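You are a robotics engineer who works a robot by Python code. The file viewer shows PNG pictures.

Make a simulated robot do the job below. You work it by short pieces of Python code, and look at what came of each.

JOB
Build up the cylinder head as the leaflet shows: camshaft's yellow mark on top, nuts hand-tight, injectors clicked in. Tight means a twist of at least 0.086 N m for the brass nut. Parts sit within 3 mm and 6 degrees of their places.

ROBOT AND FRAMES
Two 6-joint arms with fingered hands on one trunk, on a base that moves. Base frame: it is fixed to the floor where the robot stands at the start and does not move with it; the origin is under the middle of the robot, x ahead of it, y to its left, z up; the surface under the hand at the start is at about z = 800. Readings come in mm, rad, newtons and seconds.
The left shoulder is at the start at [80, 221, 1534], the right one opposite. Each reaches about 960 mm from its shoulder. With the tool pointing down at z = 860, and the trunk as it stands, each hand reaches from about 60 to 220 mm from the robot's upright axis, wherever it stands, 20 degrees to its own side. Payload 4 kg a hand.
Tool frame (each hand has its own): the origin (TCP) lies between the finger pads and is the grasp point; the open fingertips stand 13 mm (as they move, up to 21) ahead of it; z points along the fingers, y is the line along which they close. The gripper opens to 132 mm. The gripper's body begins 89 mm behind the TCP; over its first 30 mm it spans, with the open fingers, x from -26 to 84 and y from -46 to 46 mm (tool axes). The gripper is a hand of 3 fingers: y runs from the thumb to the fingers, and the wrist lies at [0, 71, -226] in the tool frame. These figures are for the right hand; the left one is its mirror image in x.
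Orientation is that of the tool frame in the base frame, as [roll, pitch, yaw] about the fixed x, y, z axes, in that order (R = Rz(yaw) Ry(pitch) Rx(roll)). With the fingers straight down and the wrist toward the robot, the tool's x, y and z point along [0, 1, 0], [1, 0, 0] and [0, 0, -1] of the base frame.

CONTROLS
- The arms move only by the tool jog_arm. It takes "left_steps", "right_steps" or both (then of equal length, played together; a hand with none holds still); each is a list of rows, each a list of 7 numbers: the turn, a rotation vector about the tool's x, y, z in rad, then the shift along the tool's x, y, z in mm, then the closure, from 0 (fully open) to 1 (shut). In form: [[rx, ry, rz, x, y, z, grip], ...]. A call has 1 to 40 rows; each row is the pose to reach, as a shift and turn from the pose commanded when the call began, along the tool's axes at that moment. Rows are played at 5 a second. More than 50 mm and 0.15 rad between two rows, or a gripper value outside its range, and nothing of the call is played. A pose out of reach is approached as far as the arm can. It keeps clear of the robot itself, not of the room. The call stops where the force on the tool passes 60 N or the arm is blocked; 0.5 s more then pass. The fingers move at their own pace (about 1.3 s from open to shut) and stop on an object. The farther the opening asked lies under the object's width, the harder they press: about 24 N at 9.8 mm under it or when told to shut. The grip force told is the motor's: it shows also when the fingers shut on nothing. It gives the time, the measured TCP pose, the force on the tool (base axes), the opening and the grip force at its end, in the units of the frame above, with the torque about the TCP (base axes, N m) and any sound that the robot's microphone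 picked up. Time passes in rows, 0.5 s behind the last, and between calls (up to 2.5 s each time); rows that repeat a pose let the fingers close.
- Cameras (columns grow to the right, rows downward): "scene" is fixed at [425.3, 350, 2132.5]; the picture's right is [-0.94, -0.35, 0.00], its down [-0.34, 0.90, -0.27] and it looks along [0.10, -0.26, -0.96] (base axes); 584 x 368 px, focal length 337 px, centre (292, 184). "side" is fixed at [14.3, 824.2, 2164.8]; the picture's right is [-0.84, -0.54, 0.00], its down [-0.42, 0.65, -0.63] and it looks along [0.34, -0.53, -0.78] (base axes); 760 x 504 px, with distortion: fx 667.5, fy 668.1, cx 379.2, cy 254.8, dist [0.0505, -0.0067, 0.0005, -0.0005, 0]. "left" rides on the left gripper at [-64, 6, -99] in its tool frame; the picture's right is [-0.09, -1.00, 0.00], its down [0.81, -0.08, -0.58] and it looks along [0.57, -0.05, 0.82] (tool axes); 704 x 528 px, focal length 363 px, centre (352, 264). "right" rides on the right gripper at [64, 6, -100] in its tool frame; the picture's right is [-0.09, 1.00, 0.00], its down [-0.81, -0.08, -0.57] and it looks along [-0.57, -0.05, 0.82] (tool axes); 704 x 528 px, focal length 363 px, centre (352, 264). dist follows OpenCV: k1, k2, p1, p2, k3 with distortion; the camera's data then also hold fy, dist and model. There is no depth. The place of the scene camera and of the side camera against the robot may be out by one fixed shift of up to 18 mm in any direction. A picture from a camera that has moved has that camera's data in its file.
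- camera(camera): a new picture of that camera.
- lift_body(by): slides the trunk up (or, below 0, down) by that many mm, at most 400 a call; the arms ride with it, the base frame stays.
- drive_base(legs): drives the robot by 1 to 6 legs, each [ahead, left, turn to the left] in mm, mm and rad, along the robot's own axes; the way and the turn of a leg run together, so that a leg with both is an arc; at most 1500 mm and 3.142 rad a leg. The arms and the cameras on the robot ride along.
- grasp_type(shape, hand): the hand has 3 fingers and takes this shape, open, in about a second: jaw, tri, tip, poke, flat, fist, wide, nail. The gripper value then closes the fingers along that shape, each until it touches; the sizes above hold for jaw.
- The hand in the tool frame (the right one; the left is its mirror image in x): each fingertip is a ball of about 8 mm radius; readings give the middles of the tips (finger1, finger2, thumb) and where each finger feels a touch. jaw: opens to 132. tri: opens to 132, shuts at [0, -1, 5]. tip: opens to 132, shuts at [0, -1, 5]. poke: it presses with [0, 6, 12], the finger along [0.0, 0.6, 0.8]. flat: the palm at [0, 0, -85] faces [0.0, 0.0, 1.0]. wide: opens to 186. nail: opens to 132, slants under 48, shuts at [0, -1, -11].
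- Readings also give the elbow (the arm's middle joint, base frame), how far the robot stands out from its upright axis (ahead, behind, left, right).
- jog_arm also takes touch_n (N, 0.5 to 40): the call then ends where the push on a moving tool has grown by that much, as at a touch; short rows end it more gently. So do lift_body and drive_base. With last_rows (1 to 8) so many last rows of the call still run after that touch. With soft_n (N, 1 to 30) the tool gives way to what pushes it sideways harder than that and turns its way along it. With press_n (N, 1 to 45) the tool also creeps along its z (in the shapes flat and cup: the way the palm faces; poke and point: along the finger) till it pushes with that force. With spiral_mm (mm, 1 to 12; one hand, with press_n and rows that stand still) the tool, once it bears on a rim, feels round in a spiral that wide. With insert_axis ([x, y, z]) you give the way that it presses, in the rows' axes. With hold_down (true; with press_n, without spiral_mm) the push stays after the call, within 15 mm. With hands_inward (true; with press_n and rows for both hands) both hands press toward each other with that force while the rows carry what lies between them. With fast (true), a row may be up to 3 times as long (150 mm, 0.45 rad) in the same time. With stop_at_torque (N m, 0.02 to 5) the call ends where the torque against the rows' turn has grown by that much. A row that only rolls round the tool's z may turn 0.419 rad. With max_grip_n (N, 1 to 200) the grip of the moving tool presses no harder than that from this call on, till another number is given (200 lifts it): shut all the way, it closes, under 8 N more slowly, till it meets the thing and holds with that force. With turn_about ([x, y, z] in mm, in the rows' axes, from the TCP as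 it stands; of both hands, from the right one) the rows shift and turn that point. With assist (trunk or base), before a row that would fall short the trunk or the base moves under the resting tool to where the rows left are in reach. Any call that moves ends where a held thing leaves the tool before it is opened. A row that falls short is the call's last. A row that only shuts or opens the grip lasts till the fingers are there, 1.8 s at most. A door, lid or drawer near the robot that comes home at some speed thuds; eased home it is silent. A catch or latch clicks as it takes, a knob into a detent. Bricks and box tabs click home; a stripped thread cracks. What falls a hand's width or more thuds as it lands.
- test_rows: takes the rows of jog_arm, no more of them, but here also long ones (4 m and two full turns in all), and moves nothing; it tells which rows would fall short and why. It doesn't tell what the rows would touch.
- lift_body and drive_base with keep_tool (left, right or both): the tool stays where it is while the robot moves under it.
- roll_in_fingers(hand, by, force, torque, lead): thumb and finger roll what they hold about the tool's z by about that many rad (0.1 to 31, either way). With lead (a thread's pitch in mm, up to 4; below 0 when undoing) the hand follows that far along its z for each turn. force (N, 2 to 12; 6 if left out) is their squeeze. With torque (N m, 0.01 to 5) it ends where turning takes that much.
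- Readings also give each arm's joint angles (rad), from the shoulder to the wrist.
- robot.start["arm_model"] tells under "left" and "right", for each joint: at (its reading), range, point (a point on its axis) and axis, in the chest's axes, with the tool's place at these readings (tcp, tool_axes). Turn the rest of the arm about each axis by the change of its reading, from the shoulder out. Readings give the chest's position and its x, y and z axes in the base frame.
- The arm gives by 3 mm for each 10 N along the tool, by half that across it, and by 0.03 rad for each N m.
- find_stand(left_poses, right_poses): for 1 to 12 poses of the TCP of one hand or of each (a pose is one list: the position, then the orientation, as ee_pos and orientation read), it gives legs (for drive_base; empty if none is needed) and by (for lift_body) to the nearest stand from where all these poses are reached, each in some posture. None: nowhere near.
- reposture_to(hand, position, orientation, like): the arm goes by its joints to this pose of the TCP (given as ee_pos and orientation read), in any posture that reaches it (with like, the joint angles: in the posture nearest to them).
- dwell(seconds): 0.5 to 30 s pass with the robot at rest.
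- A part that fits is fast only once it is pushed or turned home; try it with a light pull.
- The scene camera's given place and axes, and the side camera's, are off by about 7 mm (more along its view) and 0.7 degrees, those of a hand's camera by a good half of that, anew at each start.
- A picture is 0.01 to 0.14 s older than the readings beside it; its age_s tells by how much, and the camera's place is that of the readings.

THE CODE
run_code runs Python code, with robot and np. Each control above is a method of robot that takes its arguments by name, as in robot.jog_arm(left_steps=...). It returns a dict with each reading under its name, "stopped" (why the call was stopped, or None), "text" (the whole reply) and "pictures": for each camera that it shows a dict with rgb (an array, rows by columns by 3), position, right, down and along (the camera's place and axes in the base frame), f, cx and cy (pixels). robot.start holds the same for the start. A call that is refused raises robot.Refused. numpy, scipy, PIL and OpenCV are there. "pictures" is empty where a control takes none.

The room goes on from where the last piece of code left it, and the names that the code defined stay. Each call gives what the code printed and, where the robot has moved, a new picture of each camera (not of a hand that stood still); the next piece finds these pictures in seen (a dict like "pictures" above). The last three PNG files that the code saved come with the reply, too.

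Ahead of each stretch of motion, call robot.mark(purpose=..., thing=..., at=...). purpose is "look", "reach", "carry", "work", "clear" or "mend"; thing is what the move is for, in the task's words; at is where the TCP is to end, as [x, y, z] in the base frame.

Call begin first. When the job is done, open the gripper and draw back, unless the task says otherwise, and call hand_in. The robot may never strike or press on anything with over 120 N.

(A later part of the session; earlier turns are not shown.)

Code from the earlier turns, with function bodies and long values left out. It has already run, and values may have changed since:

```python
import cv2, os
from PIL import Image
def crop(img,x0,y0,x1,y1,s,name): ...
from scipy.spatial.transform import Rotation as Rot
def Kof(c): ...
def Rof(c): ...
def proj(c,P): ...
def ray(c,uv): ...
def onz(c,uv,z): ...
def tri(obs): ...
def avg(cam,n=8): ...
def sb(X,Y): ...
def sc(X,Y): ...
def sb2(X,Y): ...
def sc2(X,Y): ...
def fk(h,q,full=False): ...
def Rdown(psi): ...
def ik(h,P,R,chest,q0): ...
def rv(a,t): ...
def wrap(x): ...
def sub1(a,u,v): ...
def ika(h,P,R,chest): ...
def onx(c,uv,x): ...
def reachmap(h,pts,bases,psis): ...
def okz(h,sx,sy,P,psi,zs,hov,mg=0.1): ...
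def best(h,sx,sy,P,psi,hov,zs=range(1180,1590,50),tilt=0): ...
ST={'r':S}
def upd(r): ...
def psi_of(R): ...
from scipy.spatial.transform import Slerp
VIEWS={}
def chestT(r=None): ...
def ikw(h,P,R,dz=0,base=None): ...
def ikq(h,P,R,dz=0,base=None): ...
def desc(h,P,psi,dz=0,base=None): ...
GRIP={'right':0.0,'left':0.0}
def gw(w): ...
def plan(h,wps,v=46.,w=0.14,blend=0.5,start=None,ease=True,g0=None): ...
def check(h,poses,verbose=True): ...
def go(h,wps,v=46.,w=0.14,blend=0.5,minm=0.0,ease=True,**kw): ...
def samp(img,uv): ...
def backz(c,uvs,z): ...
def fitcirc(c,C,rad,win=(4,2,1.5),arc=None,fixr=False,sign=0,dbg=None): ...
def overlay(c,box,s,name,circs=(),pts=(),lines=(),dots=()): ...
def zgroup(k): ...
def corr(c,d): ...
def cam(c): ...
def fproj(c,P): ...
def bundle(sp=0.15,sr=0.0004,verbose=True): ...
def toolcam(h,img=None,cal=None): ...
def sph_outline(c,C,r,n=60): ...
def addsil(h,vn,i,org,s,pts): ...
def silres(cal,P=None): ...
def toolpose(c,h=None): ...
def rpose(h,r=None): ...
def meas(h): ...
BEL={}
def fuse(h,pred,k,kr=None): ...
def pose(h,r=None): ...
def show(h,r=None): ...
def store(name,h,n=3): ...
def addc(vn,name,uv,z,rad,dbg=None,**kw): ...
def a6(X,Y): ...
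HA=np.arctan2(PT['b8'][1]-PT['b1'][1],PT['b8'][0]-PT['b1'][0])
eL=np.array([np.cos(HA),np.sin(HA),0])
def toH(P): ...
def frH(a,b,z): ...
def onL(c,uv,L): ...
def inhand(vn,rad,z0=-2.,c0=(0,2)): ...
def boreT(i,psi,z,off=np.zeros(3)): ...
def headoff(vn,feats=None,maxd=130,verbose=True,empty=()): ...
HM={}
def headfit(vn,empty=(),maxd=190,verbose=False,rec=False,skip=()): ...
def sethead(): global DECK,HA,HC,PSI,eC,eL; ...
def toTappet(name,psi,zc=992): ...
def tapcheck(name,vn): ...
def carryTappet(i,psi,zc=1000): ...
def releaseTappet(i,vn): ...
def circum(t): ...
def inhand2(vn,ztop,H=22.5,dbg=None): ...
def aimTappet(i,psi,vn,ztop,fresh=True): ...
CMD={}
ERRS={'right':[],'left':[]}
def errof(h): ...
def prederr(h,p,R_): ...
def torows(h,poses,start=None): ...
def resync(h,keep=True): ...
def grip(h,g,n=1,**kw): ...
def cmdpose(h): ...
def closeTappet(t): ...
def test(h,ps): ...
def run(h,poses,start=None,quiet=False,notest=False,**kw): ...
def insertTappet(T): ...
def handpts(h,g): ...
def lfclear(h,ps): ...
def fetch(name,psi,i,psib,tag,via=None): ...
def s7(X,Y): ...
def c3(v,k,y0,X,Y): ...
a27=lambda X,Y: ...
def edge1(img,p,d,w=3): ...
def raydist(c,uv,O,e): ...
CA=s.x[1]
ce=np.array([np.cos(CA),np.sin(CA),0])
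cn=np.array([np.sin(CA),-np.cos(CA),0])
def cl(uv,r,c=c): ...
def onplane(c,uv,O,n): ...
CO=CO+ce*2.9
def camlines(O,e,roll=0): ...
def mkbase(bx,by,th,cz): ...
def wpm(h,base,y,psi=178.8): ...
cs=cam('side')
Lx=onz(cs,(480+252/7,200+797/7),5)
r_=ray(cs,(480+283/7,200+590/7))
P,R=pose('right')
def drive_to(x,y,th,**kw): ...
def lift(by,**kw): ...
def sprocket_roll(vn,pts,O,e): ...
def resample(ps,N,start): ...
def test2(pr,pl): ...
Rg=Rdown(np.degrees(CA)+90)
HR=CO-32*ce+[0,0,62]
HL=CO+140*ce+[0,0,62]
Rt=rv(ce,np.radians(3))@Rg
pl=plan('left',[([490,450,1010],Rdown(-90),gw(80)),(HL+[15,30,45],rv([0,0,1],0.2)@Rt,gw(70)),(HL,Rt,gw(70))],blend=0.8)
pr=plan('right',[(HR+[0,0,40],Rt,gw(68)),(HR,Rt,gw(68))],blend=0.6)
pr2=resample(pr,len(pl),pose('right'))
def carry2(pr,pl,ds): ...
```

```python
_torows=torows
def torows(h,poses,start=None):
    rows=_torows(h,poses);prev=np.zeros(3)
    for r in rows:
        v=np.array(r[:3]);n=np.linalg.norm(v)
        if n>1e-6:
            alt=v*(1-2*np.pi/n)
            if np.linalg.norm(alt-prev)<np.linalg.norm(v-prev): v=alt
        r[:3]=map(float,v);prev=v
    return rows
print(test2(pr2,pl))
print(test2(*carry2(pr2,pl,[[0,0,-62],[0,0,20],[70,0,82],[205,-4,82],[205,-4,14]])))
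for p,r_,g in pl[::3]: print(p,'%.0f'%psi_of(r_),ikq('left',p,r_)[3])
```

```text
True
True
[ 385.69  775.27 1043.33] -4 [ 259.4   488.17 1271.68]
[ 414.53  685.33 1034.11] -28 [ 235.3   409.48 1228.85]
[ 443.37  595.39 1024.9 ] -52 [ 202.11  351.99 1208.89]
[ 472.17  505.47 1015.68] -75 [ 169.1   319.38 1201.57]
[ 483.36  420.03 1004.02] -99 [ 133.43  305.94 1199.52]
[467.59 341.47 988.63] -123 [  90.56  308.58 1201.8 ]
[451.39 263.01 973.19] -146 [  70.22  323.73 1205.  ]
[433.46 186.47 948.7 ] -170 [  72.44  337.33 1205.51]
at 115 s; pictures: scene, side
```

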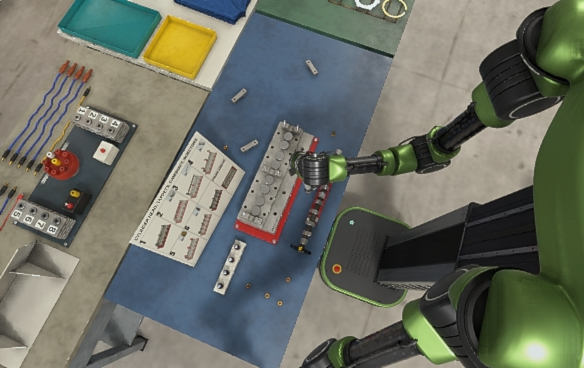

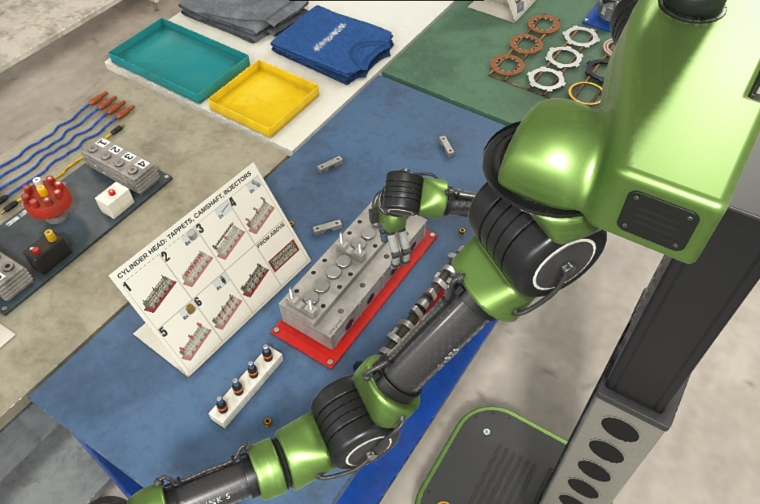

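```python
def run2(pr,pl,**kw):
    assert test2(pr,pl)
    rows={'right':torows('right',pr),'left':torows('left',pl)};old={h:pose(h) for h in rows}
    r=upd(robot.jog_arm(right_steps=rows['right'],left_steps=rows['left'],**kw))
    short=any('out of reach' in k for k in r)
    for h,ps in(('right',pr),('left',pl)):
        GRIP[h]=rows[h][-1][6];Pc,Rc=CMD[h];P,R=old[h]
        d=np.linalg.norm(ps[-1][0]-P)+200*Rot.from_matrix(R.T@ps[-1][1]).magnitude();k=float(np.clip(0.15+d/400,0,0.7))
        if r['stopped'] or short or any(a in kw for a in('spiral_mm','soft_n','press_n','assist')): resync(h,keep=not short)
        else:
            CMD[h]=(Pc+Rc@rows[h][-1][3:6],Rc@Rot.from_rotvec(rows[h][-1][:3]).as_matrix());fuse(h,ps[-1][:2],np.full(3,k))
        show(h)
    return r
robot.mark(purpose='reach',thing='camshaft',at=(CO+140*ce).tolist())
r=run2(pr2,pl)
store('r34','right');store('l2','left')
overlay(cam('l2'),(0,0,704,528),2,'a.png',lines=camlines(CO,ce),pts=[frH(*HM[k][0]) for k in HM]+[VIEWS['l2']['pose'][0]+VIEWS['l2']['pose'][1]@t for t in VIEWS['l2']['tips']])
overlay(cam('r34'),(220,0,500,528),2.6,'b.png',lines=camlines(CO,ce));
```

```text
right t 121.5 stop: None P [416.23 -16.02 913.43] psi 178.81 z [-0.056, 0.0013] inn [-0.72  0.11  0.61] F [-0.6, 0.3, -0.8] T [0.0, -0.03, 0.02] w 66.8 gf 0.1
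   tips [[13.0, 41.2, 4.6], [-11.9, 40.1, 4.5], [-0.1, -43.3, 3.9]] chest z 1579.9 {}
left t 121.5 stop: None P [422.06 155.39 913.38] psi 178.91 z [-0.0529, -0.0001] inn [ 2.29 -0.68  0.54] F [-0.1, -0.7, -0.6] T [0.01, -0.02, 0.03] w 69.4 gf 0.0
   tips [[-12.0, 43.2, 6.2], [11.6, 42.8, 5.7], [0.1, -43.9, 4.3]] chest z 1579.9 {}
at 122 s; pictures: scene, right, left, side, a.png, b.png
```

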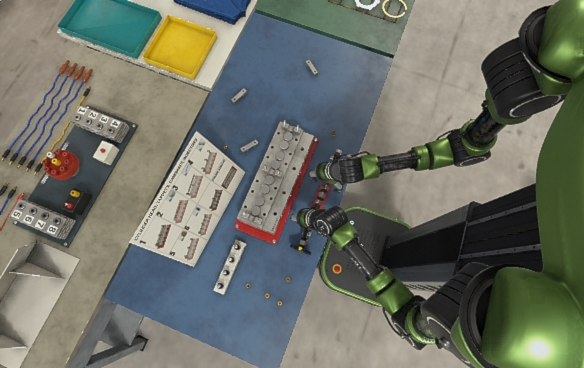

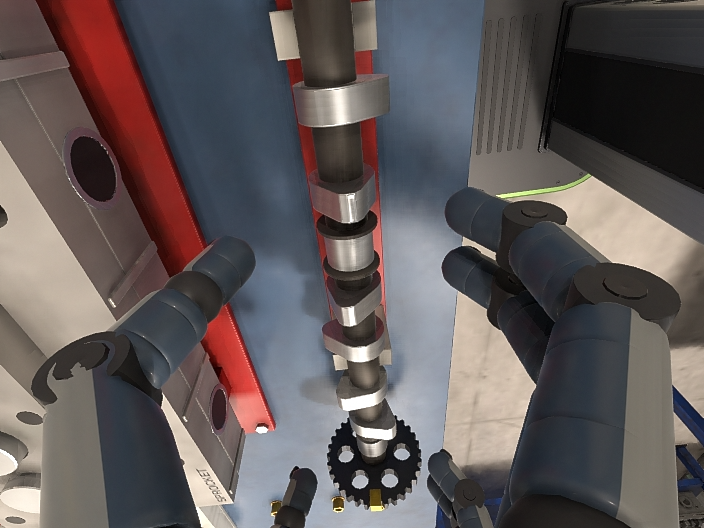

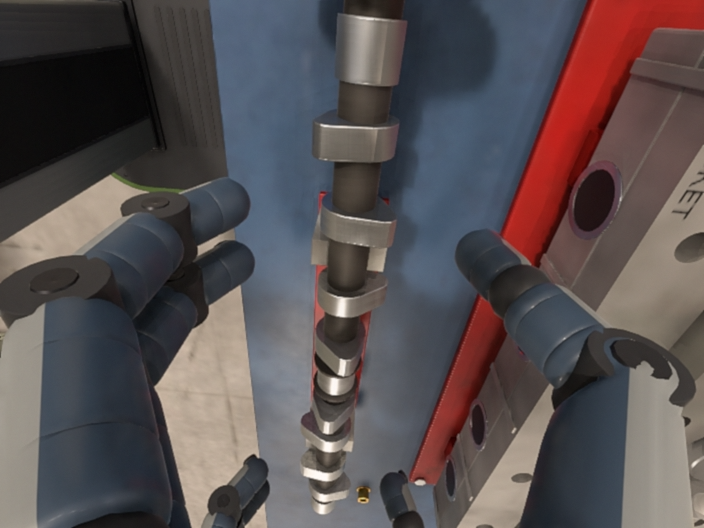

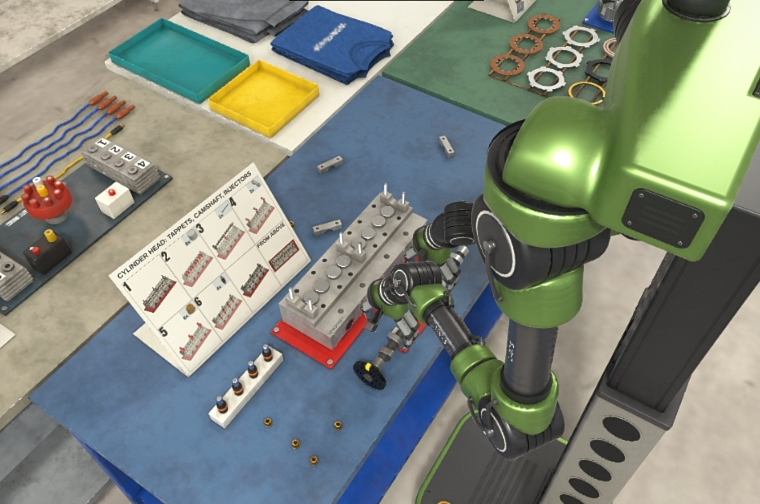

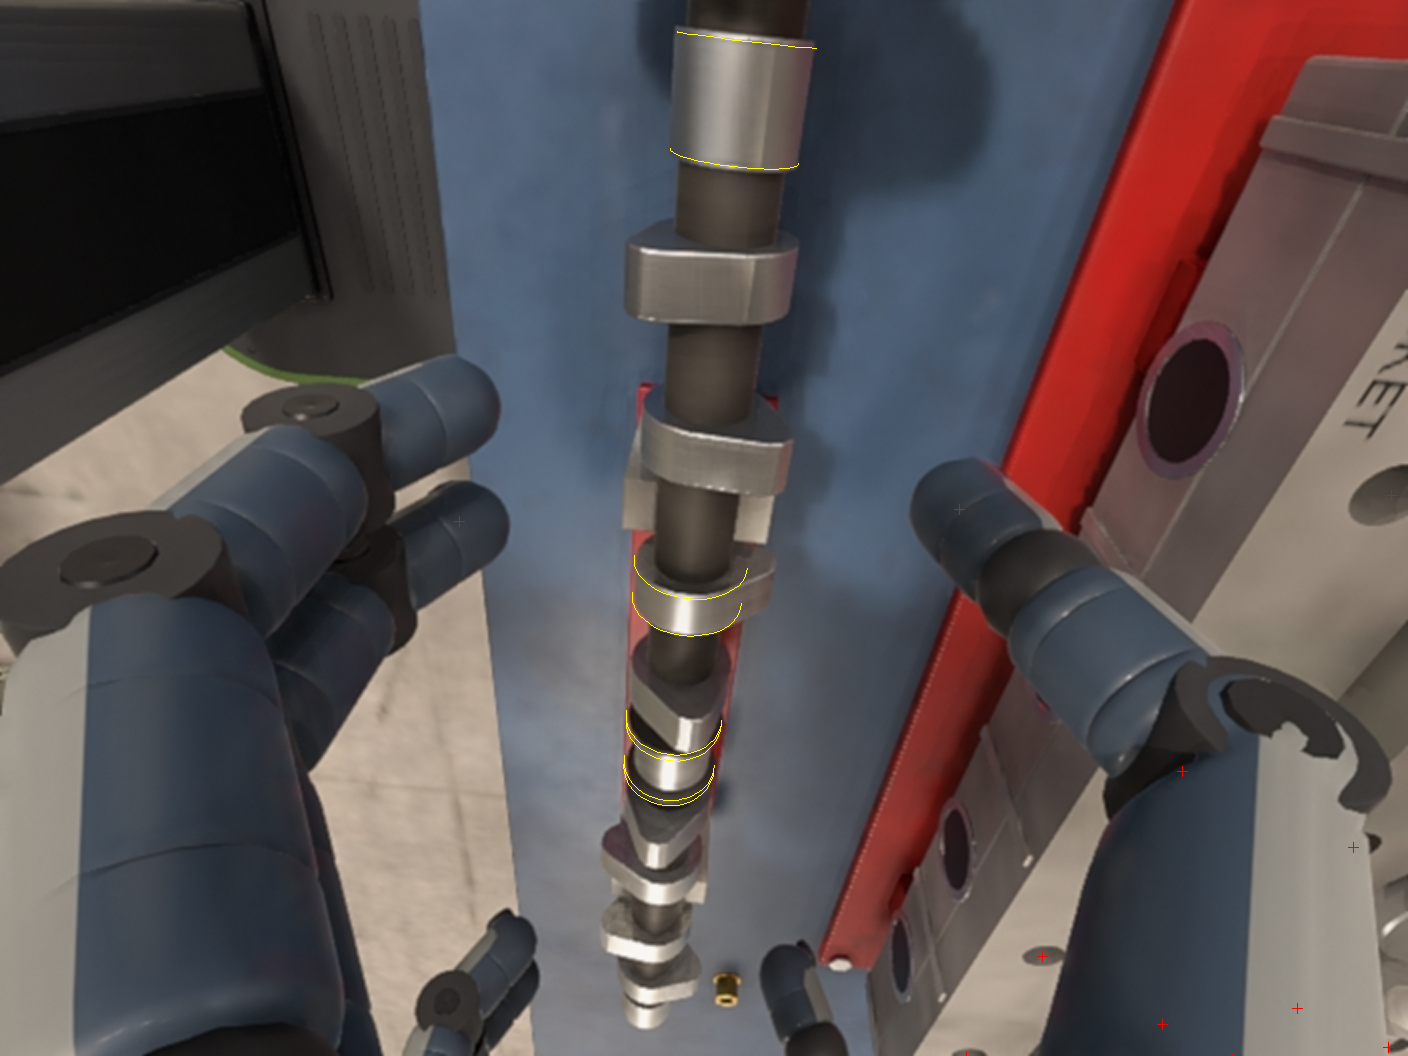

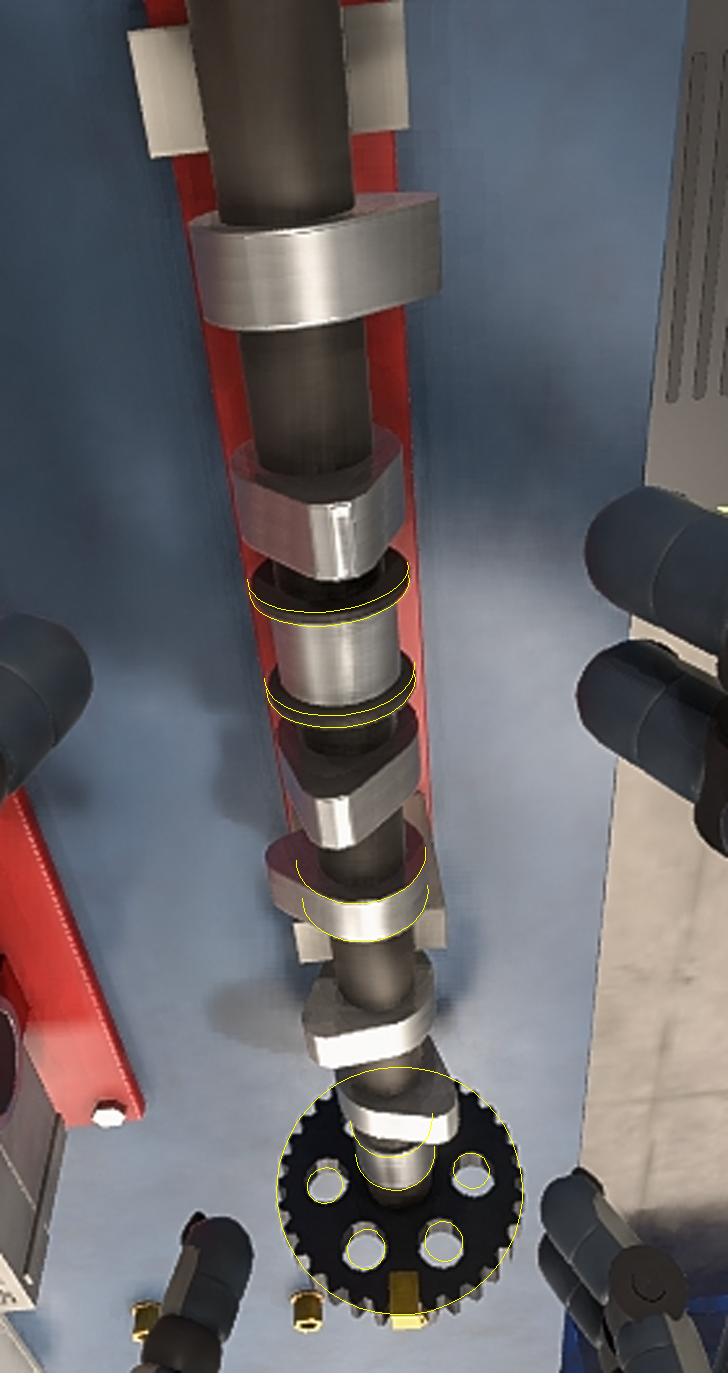

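```python
print(sprocket_roll('r34',[a27(327,1180),a27(473,1175)],CO,ce),sprocket_roll('r34',[a27(365,1244),a27(443,1242)],CO,ce))
c=cam('r34');q=onplane(c,a27(406,1315),CO+ce*219.5,ce)-CO;print('mark',np.degrees(np.arctan2(q@cn,q[2])))
GR=CO-32*ce-Rt@[0,1.3,0]+[0,0,-1.5];GL=CO+140*ce-Rt@[0,-3.0,0]+[0,0,-1.5]
pr=plan('right',[(GR+[0,0,25],Rt,gw(60)),(GR,Rt,gw(56))],v=28,blend=0.3);pl=plan('left',[(GL+[0,0,25],Rt,gw(66)),(GL,Rt,gw(60))],v=28,blend=0.3)
pl=resample(pl,len(pr),pose('left'))
r=run2(pr,pl);print(GR,GL)
store('r35','right');store('l3','left')
def camlines2(O,e):
    n=np.cross(e,[0,0,1.]);n/=np.linalg.norm(n);up=np.cross(n,e);th=np.linspace(-np.pi/2,np.pi/2,25);L=camlines(O,e)
    for l,r_ in [(-65.3,16),(-78.7,16),(126.7,10.7),(153.3,10.7),(166.7,10.7)]:
        L.append(O+e*l+r_*(np.outer(np.sin(th),n)+np.outer(np.cos(th),up)))
    return L
Image.fromarray(np.hstack([overlay(cam('r35'),(220,0,500,528),2.4,None,lines=camlines2(CO,ce)),overlay(cam('l3'),(220,0,500,528),2.4,None,lines=camlines2(CO,ce))])).save('a.png')
```

```text
(np.float64(3.869277859319667), array([-0.49, -0.07]), np.float64(49.62856476833555)) (np.float64(4.0890394094757845), array([ 0.3 , 20.97]), np.float64(25.07618686735378))
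mark 2.53751922031492
right t 122.9 stop: None P [417.91 -16.13 849.45] psi 178.80 z [-0.0539, 0.0011] inn [-0.41 -0.04  0.06] F [-0.2, -0.5, 1.2] T [-0.03, 0.02, -0.02] w 55.4 gf 0.1
   tips [[11.4, 35.7, 4.4], [-11.5, 36.5, 5.3], [0.9, -36.0, 4.0]] chest z 1579.9 {}
left t 122.9 stop: None P [417.77 155.85 849.84] psi 178.69 z [-0.0532, 0.0014] inn [ 1.   -0.27  0.58] F [-0.4, 0.2, 0.1] T [0.05, 0.02, 0.02] w 59.3 gf 0.1
   tips [[-12.8, 37.7, 4.0], [12.1, 37.9, 5.0], [-0.6, -38.9, 4.5]] chest z 1579.9 {}
[418.04 -16.12 849.43] [417.46 155.93 849.66]
at 123 s; pictures: scene, right, left, side, a.png
```

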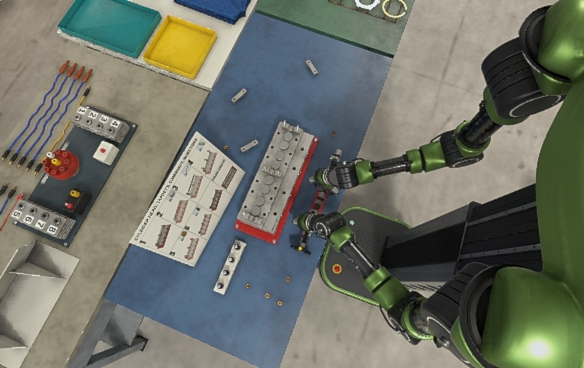

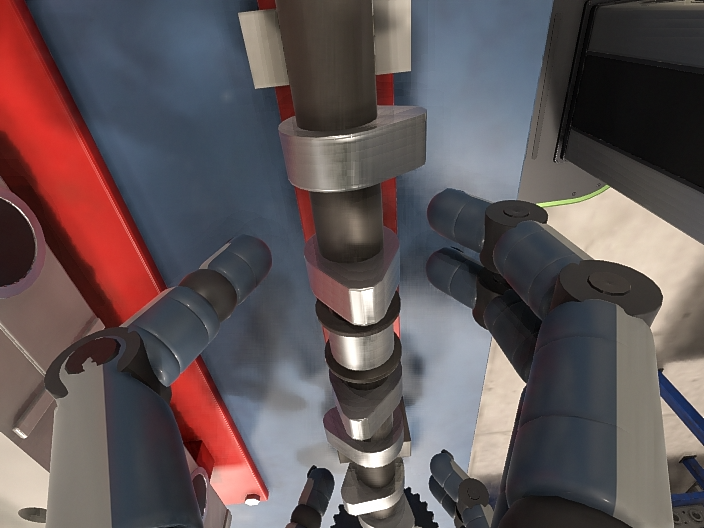

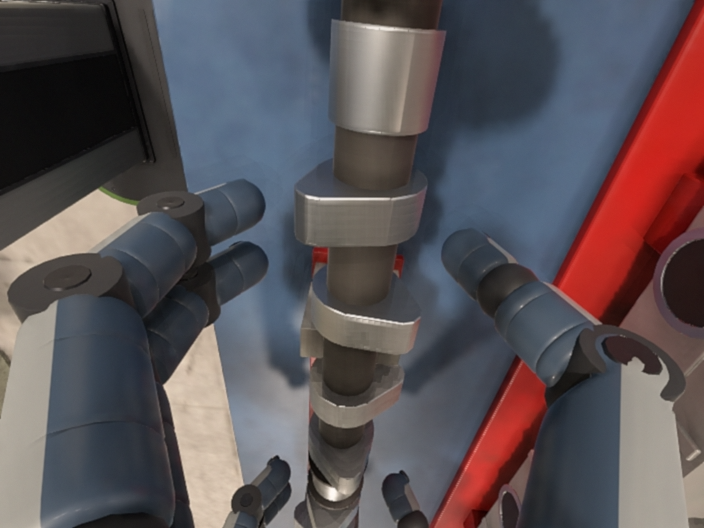

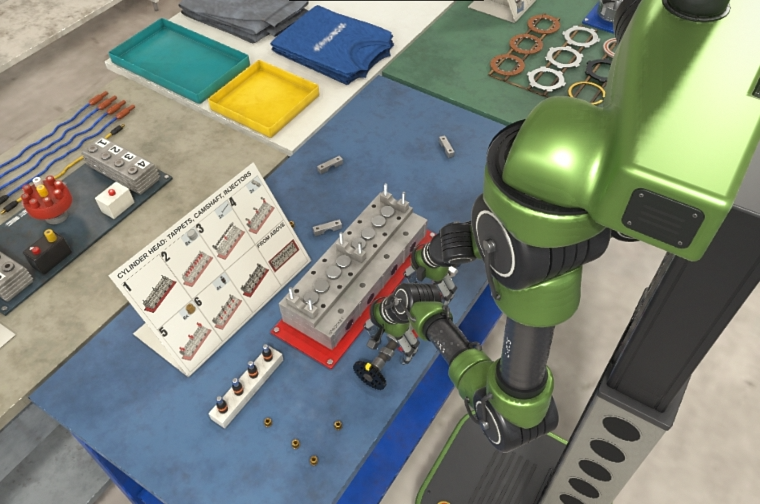

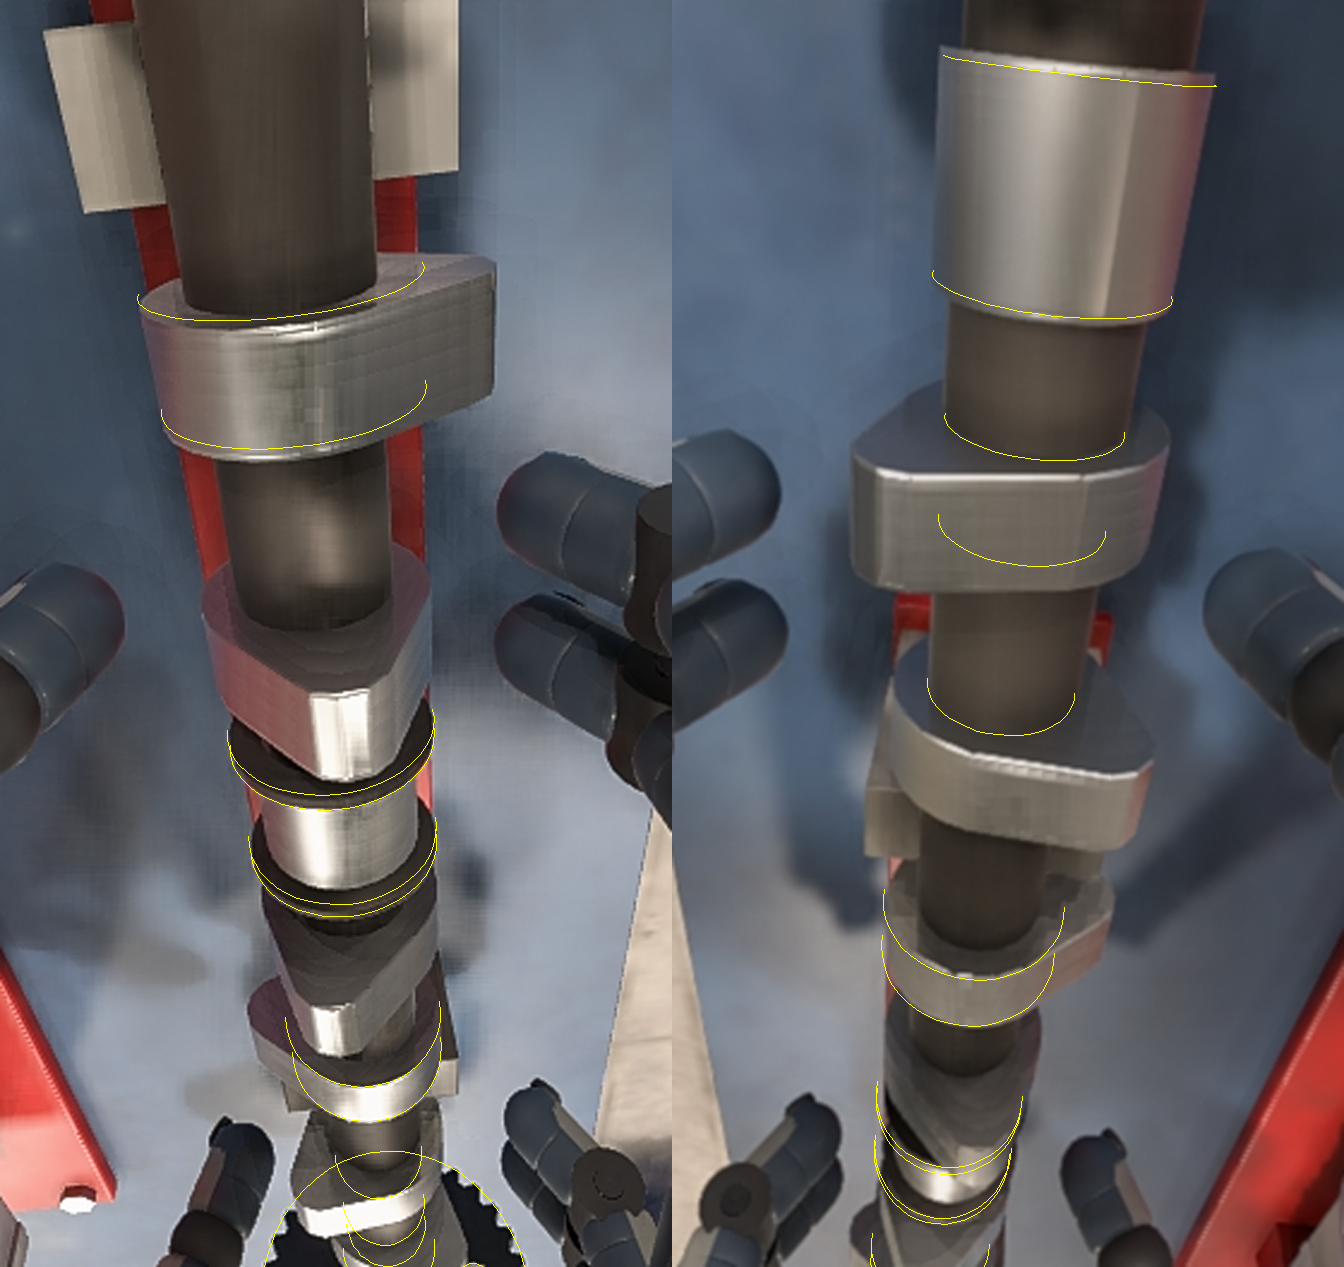

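```python
def hold2(g,n=1,**kw):
    r=upd(robot.jog_arm(right_steps=[[0,0,0,0,0,0,g]]*n,left_steps=[[0,0,0,0,0,0,g]]*n,**kw))
    for h in('right','left'): GRIP[h]=g;fuse(h,BEL[h],np.full(3,0.15));show(h)
    return r
r=hold2(1.0,max_grip_n=200)
assert all(len([t for t in r.get(h+'_touch',[]) if t])==3 for h in('right','left'))
robot.mark(purpose='carry',thing='camshaft',at=frH(0,-32,23).tolist())
(PR,RR),(PL,RL)=pose('right'),pose('left')
r=run2([(PR+[0,0,z],RR,1.0) for z in (2,6,12,20)],[(PL+[0,0,z],RL,1.0) for z in (2,6,12,20)])
store('r36','right');store('l4','left')
dO=(pose('right')[0]-PR+pose('left')[0]-PL)/2
Image.fromarray(np.hstack([overlay(cam('r36'),(220,0,500,528),2.4,None,lines=camlines2(CO+dO,ce)),overlay(cam('l4'),(220,0,500,528),2.4,None,lines=camlines2(CO+dO,ce))])).save('a.png')
```

```text
right t 125.6 stop: None P [418.05 -16.22 849.43] psi 178.81 z [-0.0544, 0.0011] inn [ 0.98 -0.57 -0.15] F [0.3, -0.7, 0.2] T [0.0, -0.02, 0.06] w 23.7 gf 17.1
   tips [[12.6, 19.2, 4.7], [-11.7, 18.8, 4.6], [-0.6, -19.2, 2.9]] chest z 1577.7 {'left_mean force': [0.56, 0.15, -0.14], 'left_touch': [[-12.0, 12.4, 2.3], [12.3, 12.7, 2.0], [0.1, -10.8, 2.1]], 'right_mean force': [0.32, -0.31, 0.03], 'right_touch': [[9.2, 14.5, 3.7], [-10.8, 15.5, 3.2], [0.1, -12.9, 2.1]]}
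left t 125.6 stop: None P [417.98 155.93 849.66] psi 178.66 z [-0.0537, 0.0013] inn [ 1.34  0.54 -1.17] F [2.1, 0.4, -0.3] T [0.01, 0.03, -0.02] w 20.3 gf 23.6
   tips [[-11.9, 15.1, 3.2], [12.8, 14.7, 3.7], [-0.1, -17.3, 1.5]] chest z 1577.7 {'left_mean force': [0.56, 0.15, -0.14], 'left_touch': [[-12.0, 12.4, 2.3], [12.3, 12.7, 2.0], [0.1, -10.8, 2.1]], 'right_mean force': [0.32, -0.31, 0.03], 'right_touch': [[9.2, 14.5, 3.7], [-10.8, 15.5, 3.2], [0.1, -12.9, 2.1]]}
right t 127.7 stop: None P [418.17 -16.54 869.35] psi 178.81 z [-0.055, 0.0013] inn [ 0.57 -1.58 -0.38] F [0.1, -0.5, -12.5] T [0.05, -0.04, 0.0] w 22.0 gf 24.2
   tips [[12.3, 18.2, 5.5], [-11.9, 17.9, 5.1], [-0.6, -19.2, 2.9]] chest z 1577.6 {'left_touch': [[-12.5, 11.6, 3.2], [12.1, 12.3, 1.4], [-0.7, -10.8, 2.4]], 'right_touch': [[11.3, 12.8, 3.8], [-11.1, 13.7, 3.6], [-0.1, -12.9, 2.6]]}
left t 127.7 stop: None P [418.15 155.79 869.6 ] psi 178.63 z [-0.0538, 0.0014] inn [ 0.88 -0.71 -0.3 ] F [-0.7, 0.0, -8.8] T [0.02, 0.0, 0.0] w 19.4 gf 24.2
   tips [[-11.9, 15.1, 3.2], [12.0, 14.9, 3.7], [-0.3, -17.4, 3.0]] chest z 1577.6 {'left_touch': [[-12.5, 11.6, 3.2], [12.1, 12.3, 1.4], [-0.7, -10.8, 2.4]], 'right_touch': [[11.3, 12.8, 3.8], [-11.1, 13.7, 3.6], [-0.1, -12.9, 2.6]]}
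at 128 s; pictures: scene, right, left, side, a.png
```

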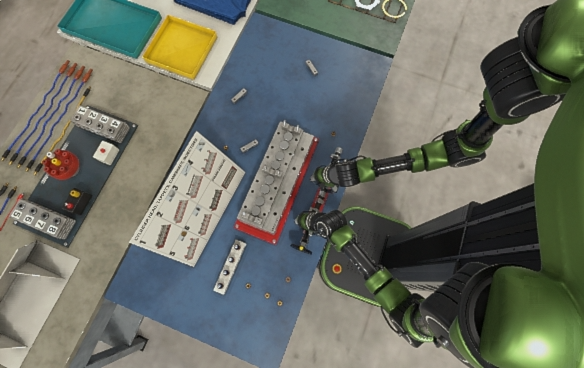

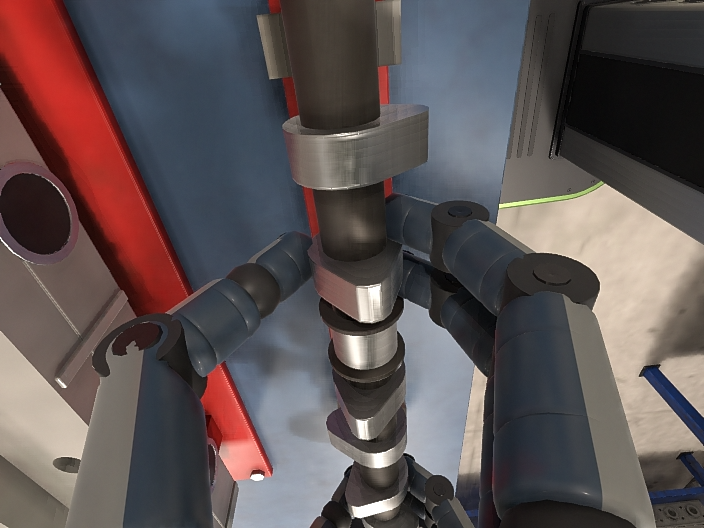

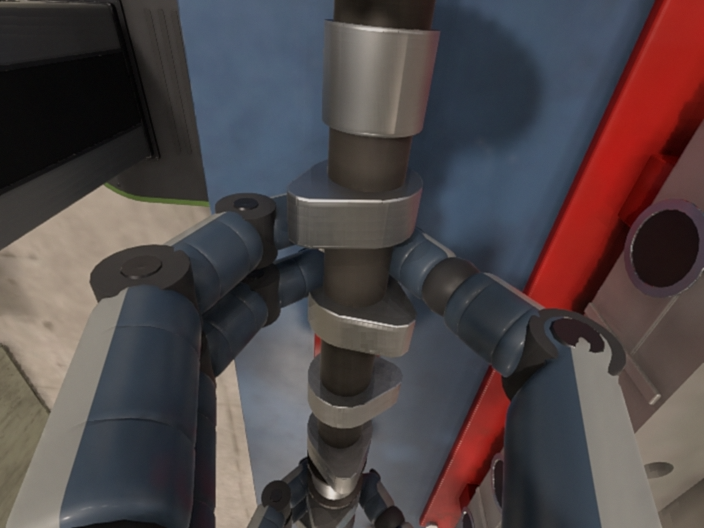

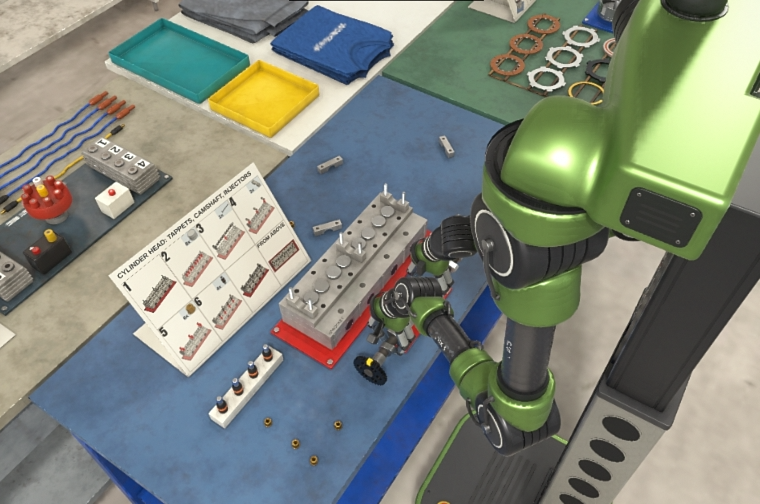

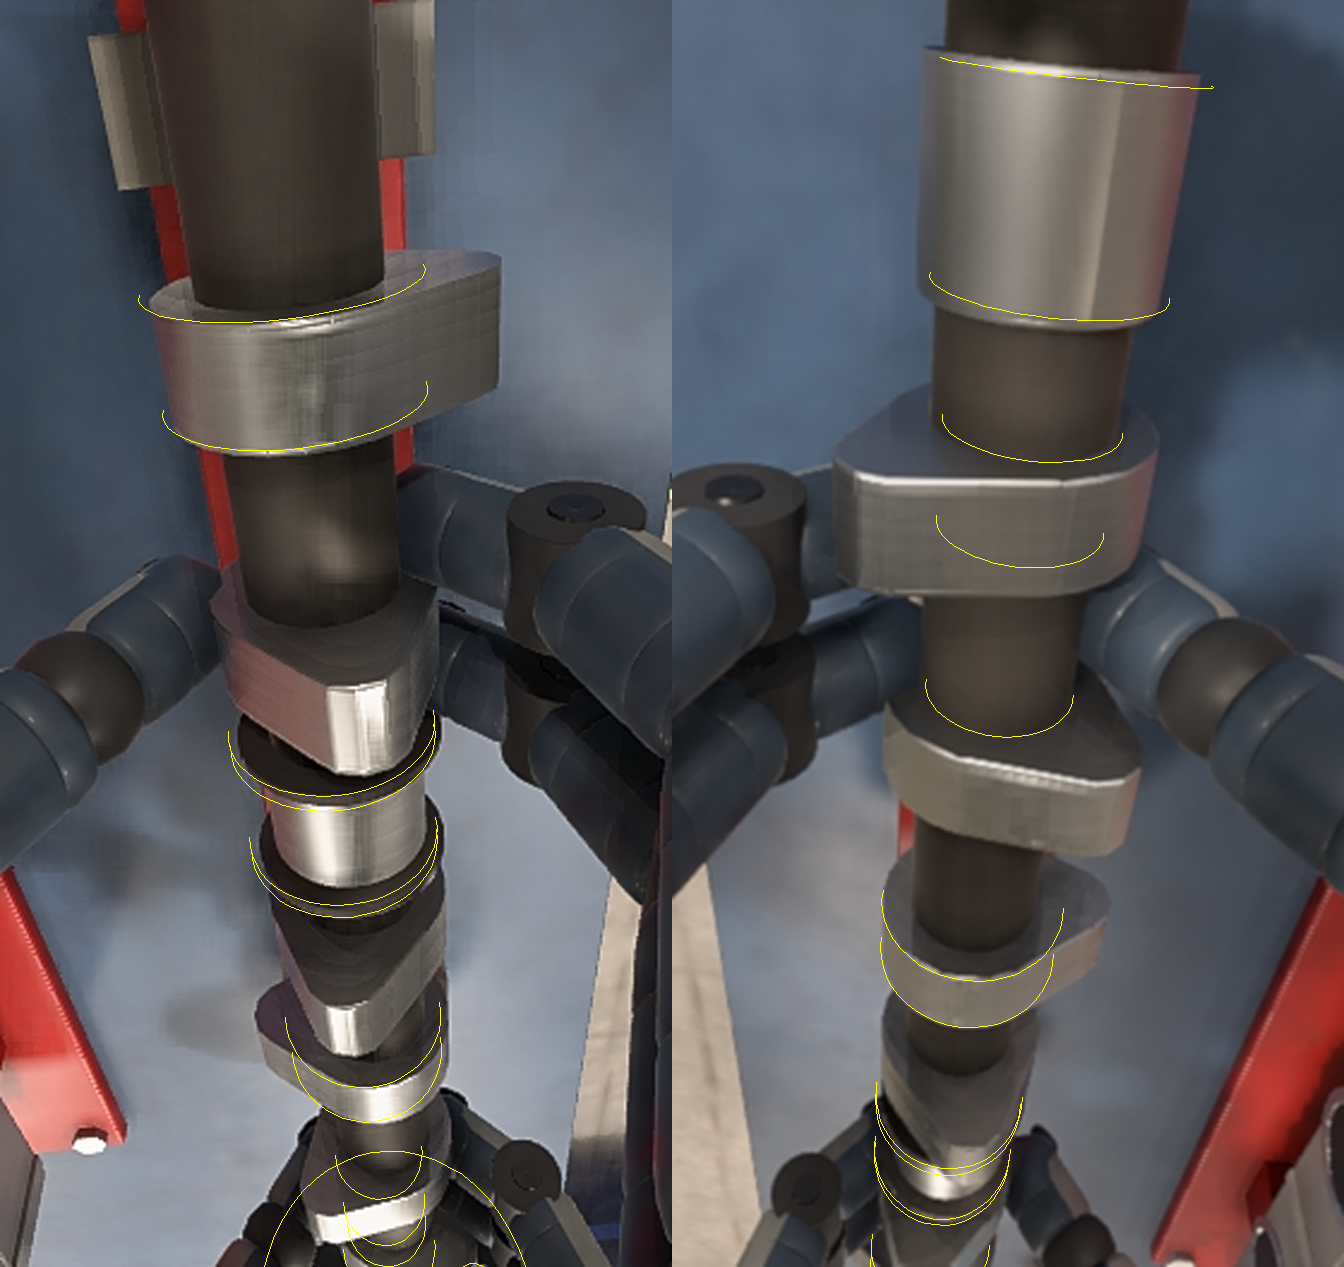

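```python
SH=CO+dO+[-1.2,0,0.0]   # shaft origin now
def shaftmove(wps,v=36,blend=0.6,ease=True):
    """wps: (origin, rotation about it)"""
    out={};base=plan('right',[(p,R_,None) for p,R_ in wps],v=v,blend=blend,start=(SH,np.eye(3)),ease=ease)
    for h in('right','left'):
        P,R=pose(h);out[h]=[(p+r_@(P-SH),r_@R,GRIP[h]) for p,r_,g in base]
    return out['right'],out['left'],base[-1][0]
Rr=rv(eL,np.radians(-3.2))@rv([0,0,1],HA-CA)
pr,pl,SH2=shaftmove([(SH+[10,0,80],np.eye(3)),(frH(-110,0,94),rv(eL,np.radians(-2))),(frH(-5,0,96),Rr),(frH(0,0,62),Rr)])
check('right',pr);check('left',pl)
for p in pr: print(toH(p[0]))
r=run2(pr,pl);SH=SH2
store('r37','right');store('l5','left')
def headlines():
    L=[]
    for l in(-192,0,192):
        L.append(np.array([frH(38,l-9,24.3),frH(38,l+9,24.3),frH(13.3,l+9,24.3),frH(13.3,l-9,24.3),frH(38,l-9,24.3)]))
        L.append(np.array([frH(-38,l-9,24.3),frH(-38,l+9,24.3),frH(-13.3,l+9,24.3),frH(-13.3,l-9,24.3),frH(-38,l-9,24.3)]))
    return L
Image.fromarray(np.hstack([overlay(cam(v),(200,0,520,528),2.2,None,[(frH(*HM[k][0]),HM[k][1]) for k in HM if k[0]!='b'],lines=camlines2(SH,eL)+headlines()) for v in('r37','l5')])).save('a.png')
```

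```text
10 rows; min margin 0.22 j6 at row 7; elbow min 1201; max joint step 0.11
10 rows; min margin 0.24 j6 at row 7; elbow min 1201; max joint step 0.11
[-200.79  -32.58  -12.78]
[-195.35  -32.49   21.5 ]
[-180.48  -32.4    49.33]
[-152.45  -32.3    68.15]
[-121.12  -32.21   83.66]
[-87.8  -32.17  91.9 ]
[-52.81 -32.16  93.49]
[-20.12 -32.16  91.13]
[ -1.13 -32.16  72.57]
[  2.58 -32.16  60.56]
right t 130.0 stop: stopped in row 10 (right hand): the held thing left the tool; the commanded pose is now the measured one P [598.06 -19.74 995.63] psi 179.09 z [-0.0093, -0.0] inn [-0.23  0.7  -1.1 ] F [0.1, -0.3, 0.0] T [-0.01, 0.0, 0.02] w 6.0 gf 24.0
   tips [[12.9, 2.5, 3.0], [-12.5, 3.0, 2.1], [-0.2, -0.8, -2.9]] chest z 1579.1 {'left_touch': [[-11.1, 15.3, 2.6], [13.3, 16.6, 7.6], [-1.0, -8.8, 1.0]], 'stopped in row 10 (right hand)': 'the held thing left the tool; the commanded pose is now the measured one'}
left t 130.0 stop: stopped in row 10 (right hand): the held thing left the tool; the commanded pose is now the measured one P [596.52 153.94 990.39] psi 178.30 z [-0.0146, 0.0068] inn [0.01 0.33 0.71] F [-1.2, -0.3, -14.0] T [0.26, -0.05, -0.05] w 17.7 gf 23.8
   tips [[-12.5, 13.7, 4.5], [11.8, 17.7, 5.6], [-0.3, -14.9, 1.5]] chest z 1579.1 {'left_touch': [[-11.1, 15.3, 2.6], [13.3, 16.6, 7.6], [-1.0, -8.8, 1.0]], 'stopped in row 10 (right hand)': 'the held thing left the tool; the commanded pose is now the measured one'}
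at 130 s; pictures: scene, right, left, side, a.png
```

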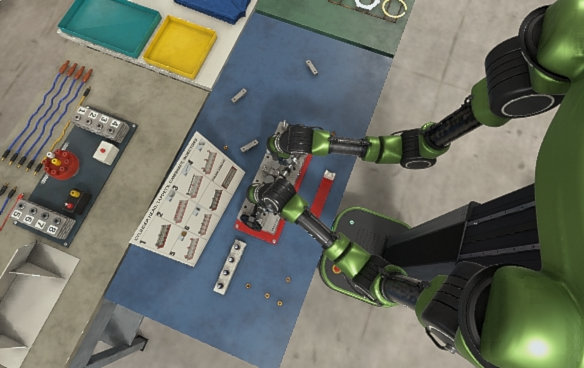

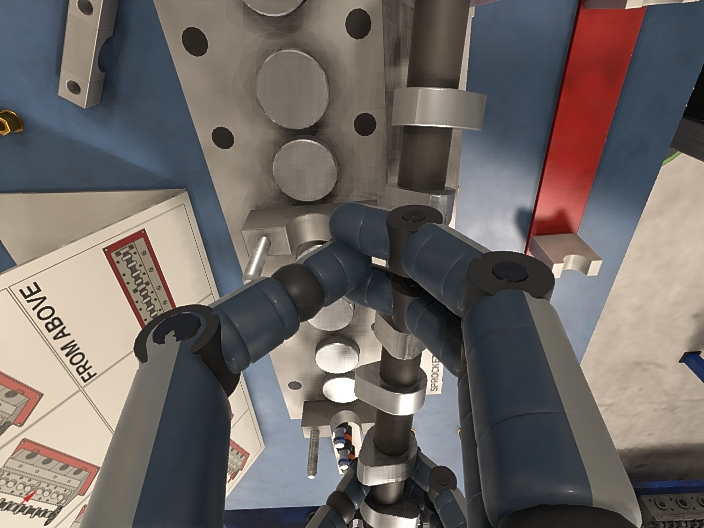

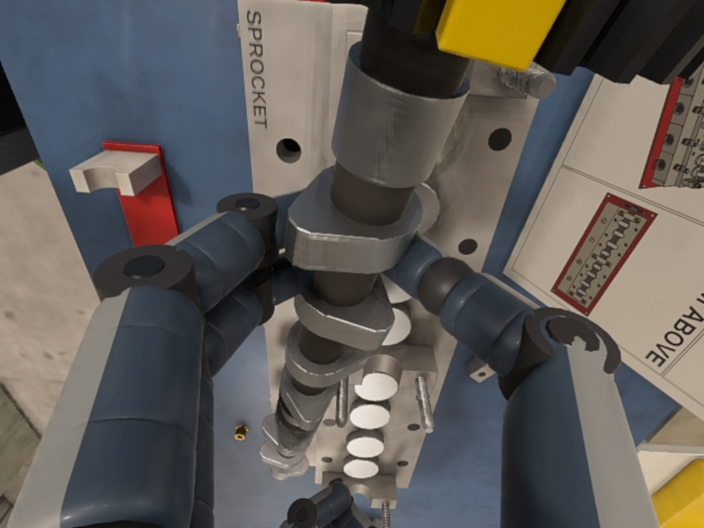

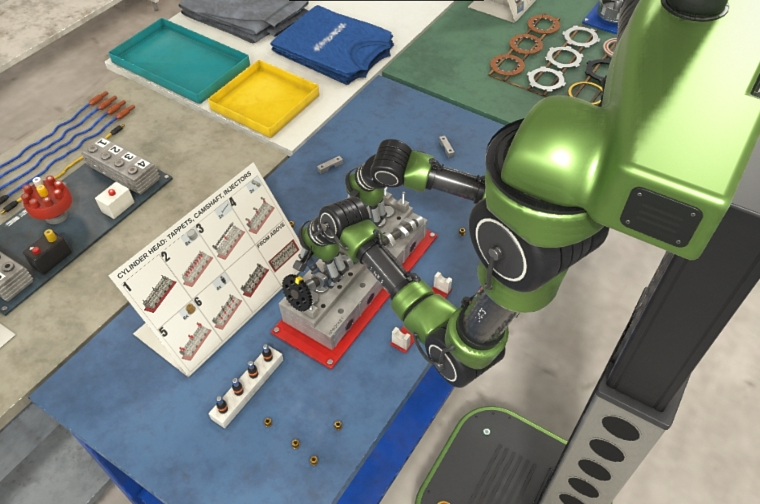

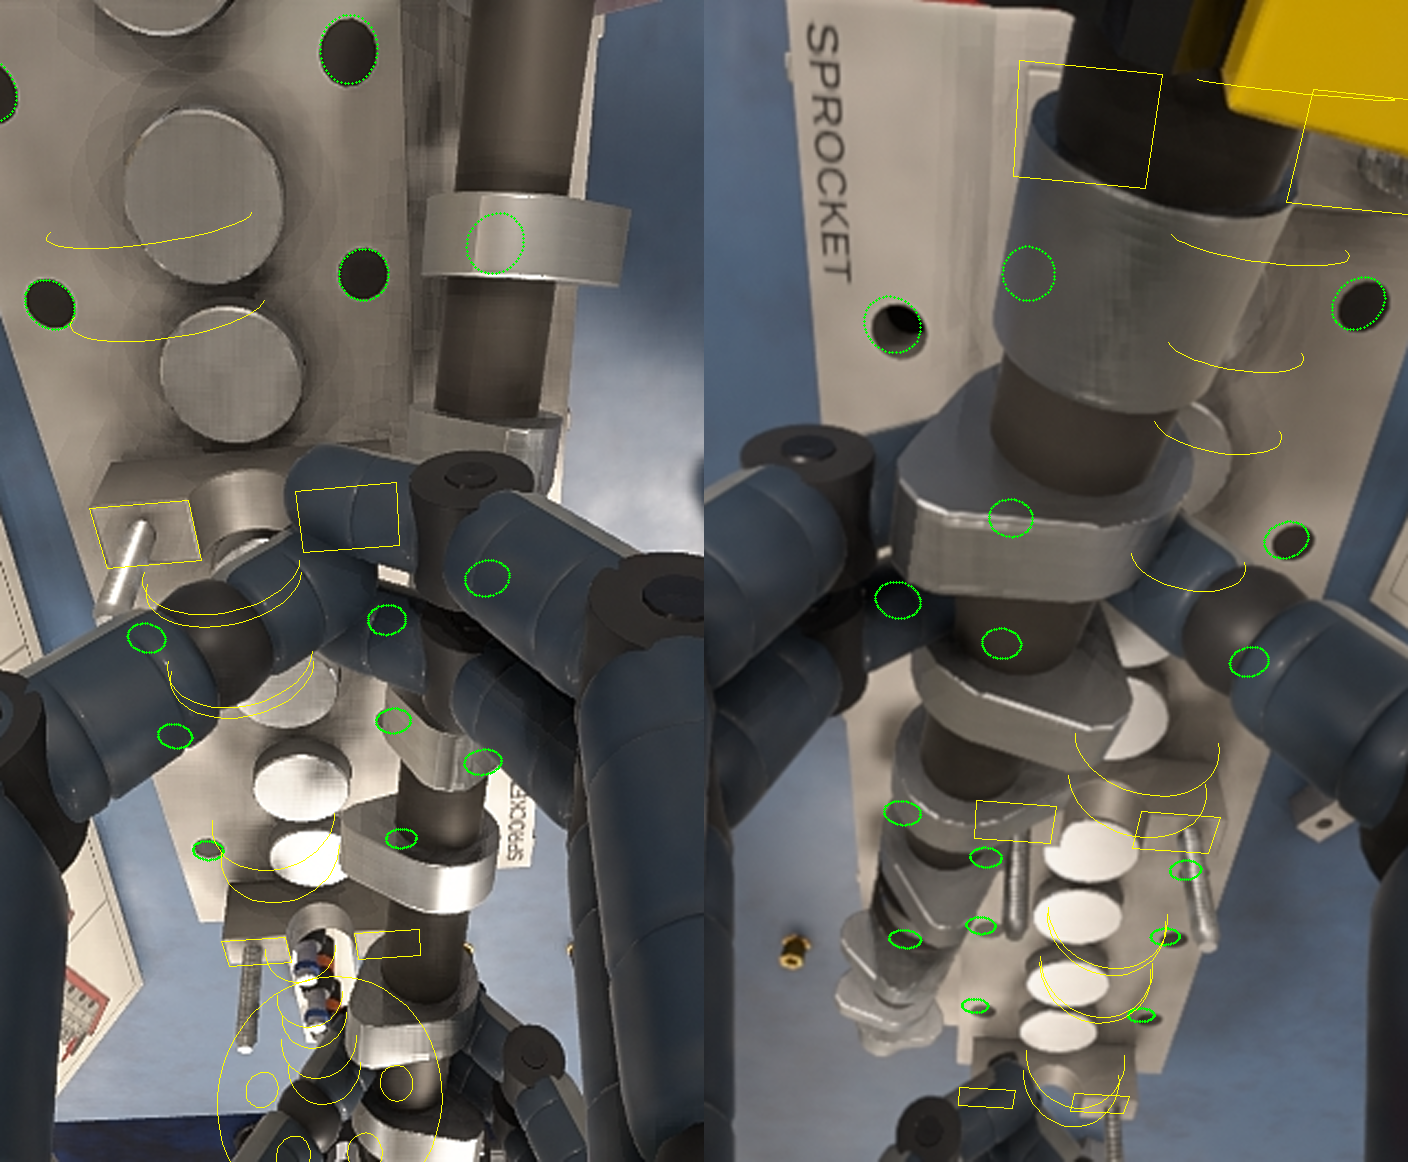

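```python
print(ST['r']['text'])
s2=dict(avg('side'),hand='side');c2=dict(avg('scene'),hand='scene');VIEWS['side2']=s2;VIEWS['scene2']=c2
crop(s2['rgb'],270,170,450,340,7,'a.png');crop(c2['rgb'],230,110,340,250,8,'b.png')
Image.fromarray(np.hstack([cv2.resize(VIEWS['r37']['rgb'][0:528,320:520],None,fx=2.6,fy=2.6,interpolation=cv2.INTER_CUBIC),cv2.resize(VIEWS['l5']['rgb'][0:528,230:500],None,fx=2.6,fy=2.6,interpolation=cv2.INTER_CUBIC)])).save('c.png')
```

```text
clock: 130.0
left_ee_pos: [595.8, 154.7, 990.4]
left_orientation: [3.125, 0.01, -1.606]
left_ft_force: [-1.2, -0.3, -14.0]
left_ft_torque: [0.26, -0.05, -0.05]
left_grip_width: 17.7
left_grip_force: 23.8
left_shape: jaw
left_fingertips: [[-12.5, 13.7, 4.5], [11.8, 17.7, 5.6], [-0.3, -14.9, 1.5]]
left_touch: [[-11.1, 15.3, 2.6], [13.3, 16.6, 7.6], [-1.0, -8.8, 1.0]]
left_joint angles: [-0.367, 0.101, 0.0, 1.606, -0.241, -1.063, -2.775]
left_elbow: [203.4, 275.6, 1208.3]
right_ee_pos: [598.6, -19.4, 995.3]
right_orientation: [3.133, 0.0, -1.586]
right_ft_force: [0.1, -0.3, 0.0]
right_ft_torque: [-0.01, 0.0, 0.02]
right_grip_width: 6.0
right_grip_force: 24.0
right_shape: jaw
right_fingertips: [[12.9, 2.5, 3.0], [-12.5, 3.0, 2.1], [-0.2, -0.8, -2.9]]
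right_joint angles: [-0.293, 0.072, 0.0, 1.658, -0.23, -1.073, -2.782]
right_elbow: [198.3, -121.8, 1207.6]
left joints allow a turn about the tool's z of: [0.175, -1.745]
right joints allow a turn about the tool's z of: [1.745, -0.175]
trunk travel left (down, up): [-831.0, 9.0]
robot x, y, heading: [52.6, 79.7, 0.014]
stands out: [604.0, 290.0, 313.0, 311.0]
chest position: [57.4, 79.2, 1579.1]
chest axes: [[1.0, 0.0086, -0.0024], [-0.0086, 1.0, 0.0003], [0.0024, -0.0003, 1.0]]
stopped in row 10 (right hand): the held thing left the tool; the commanded pose is now the measured one
at 130 s; pictures: a.png, b.png, c.png
```

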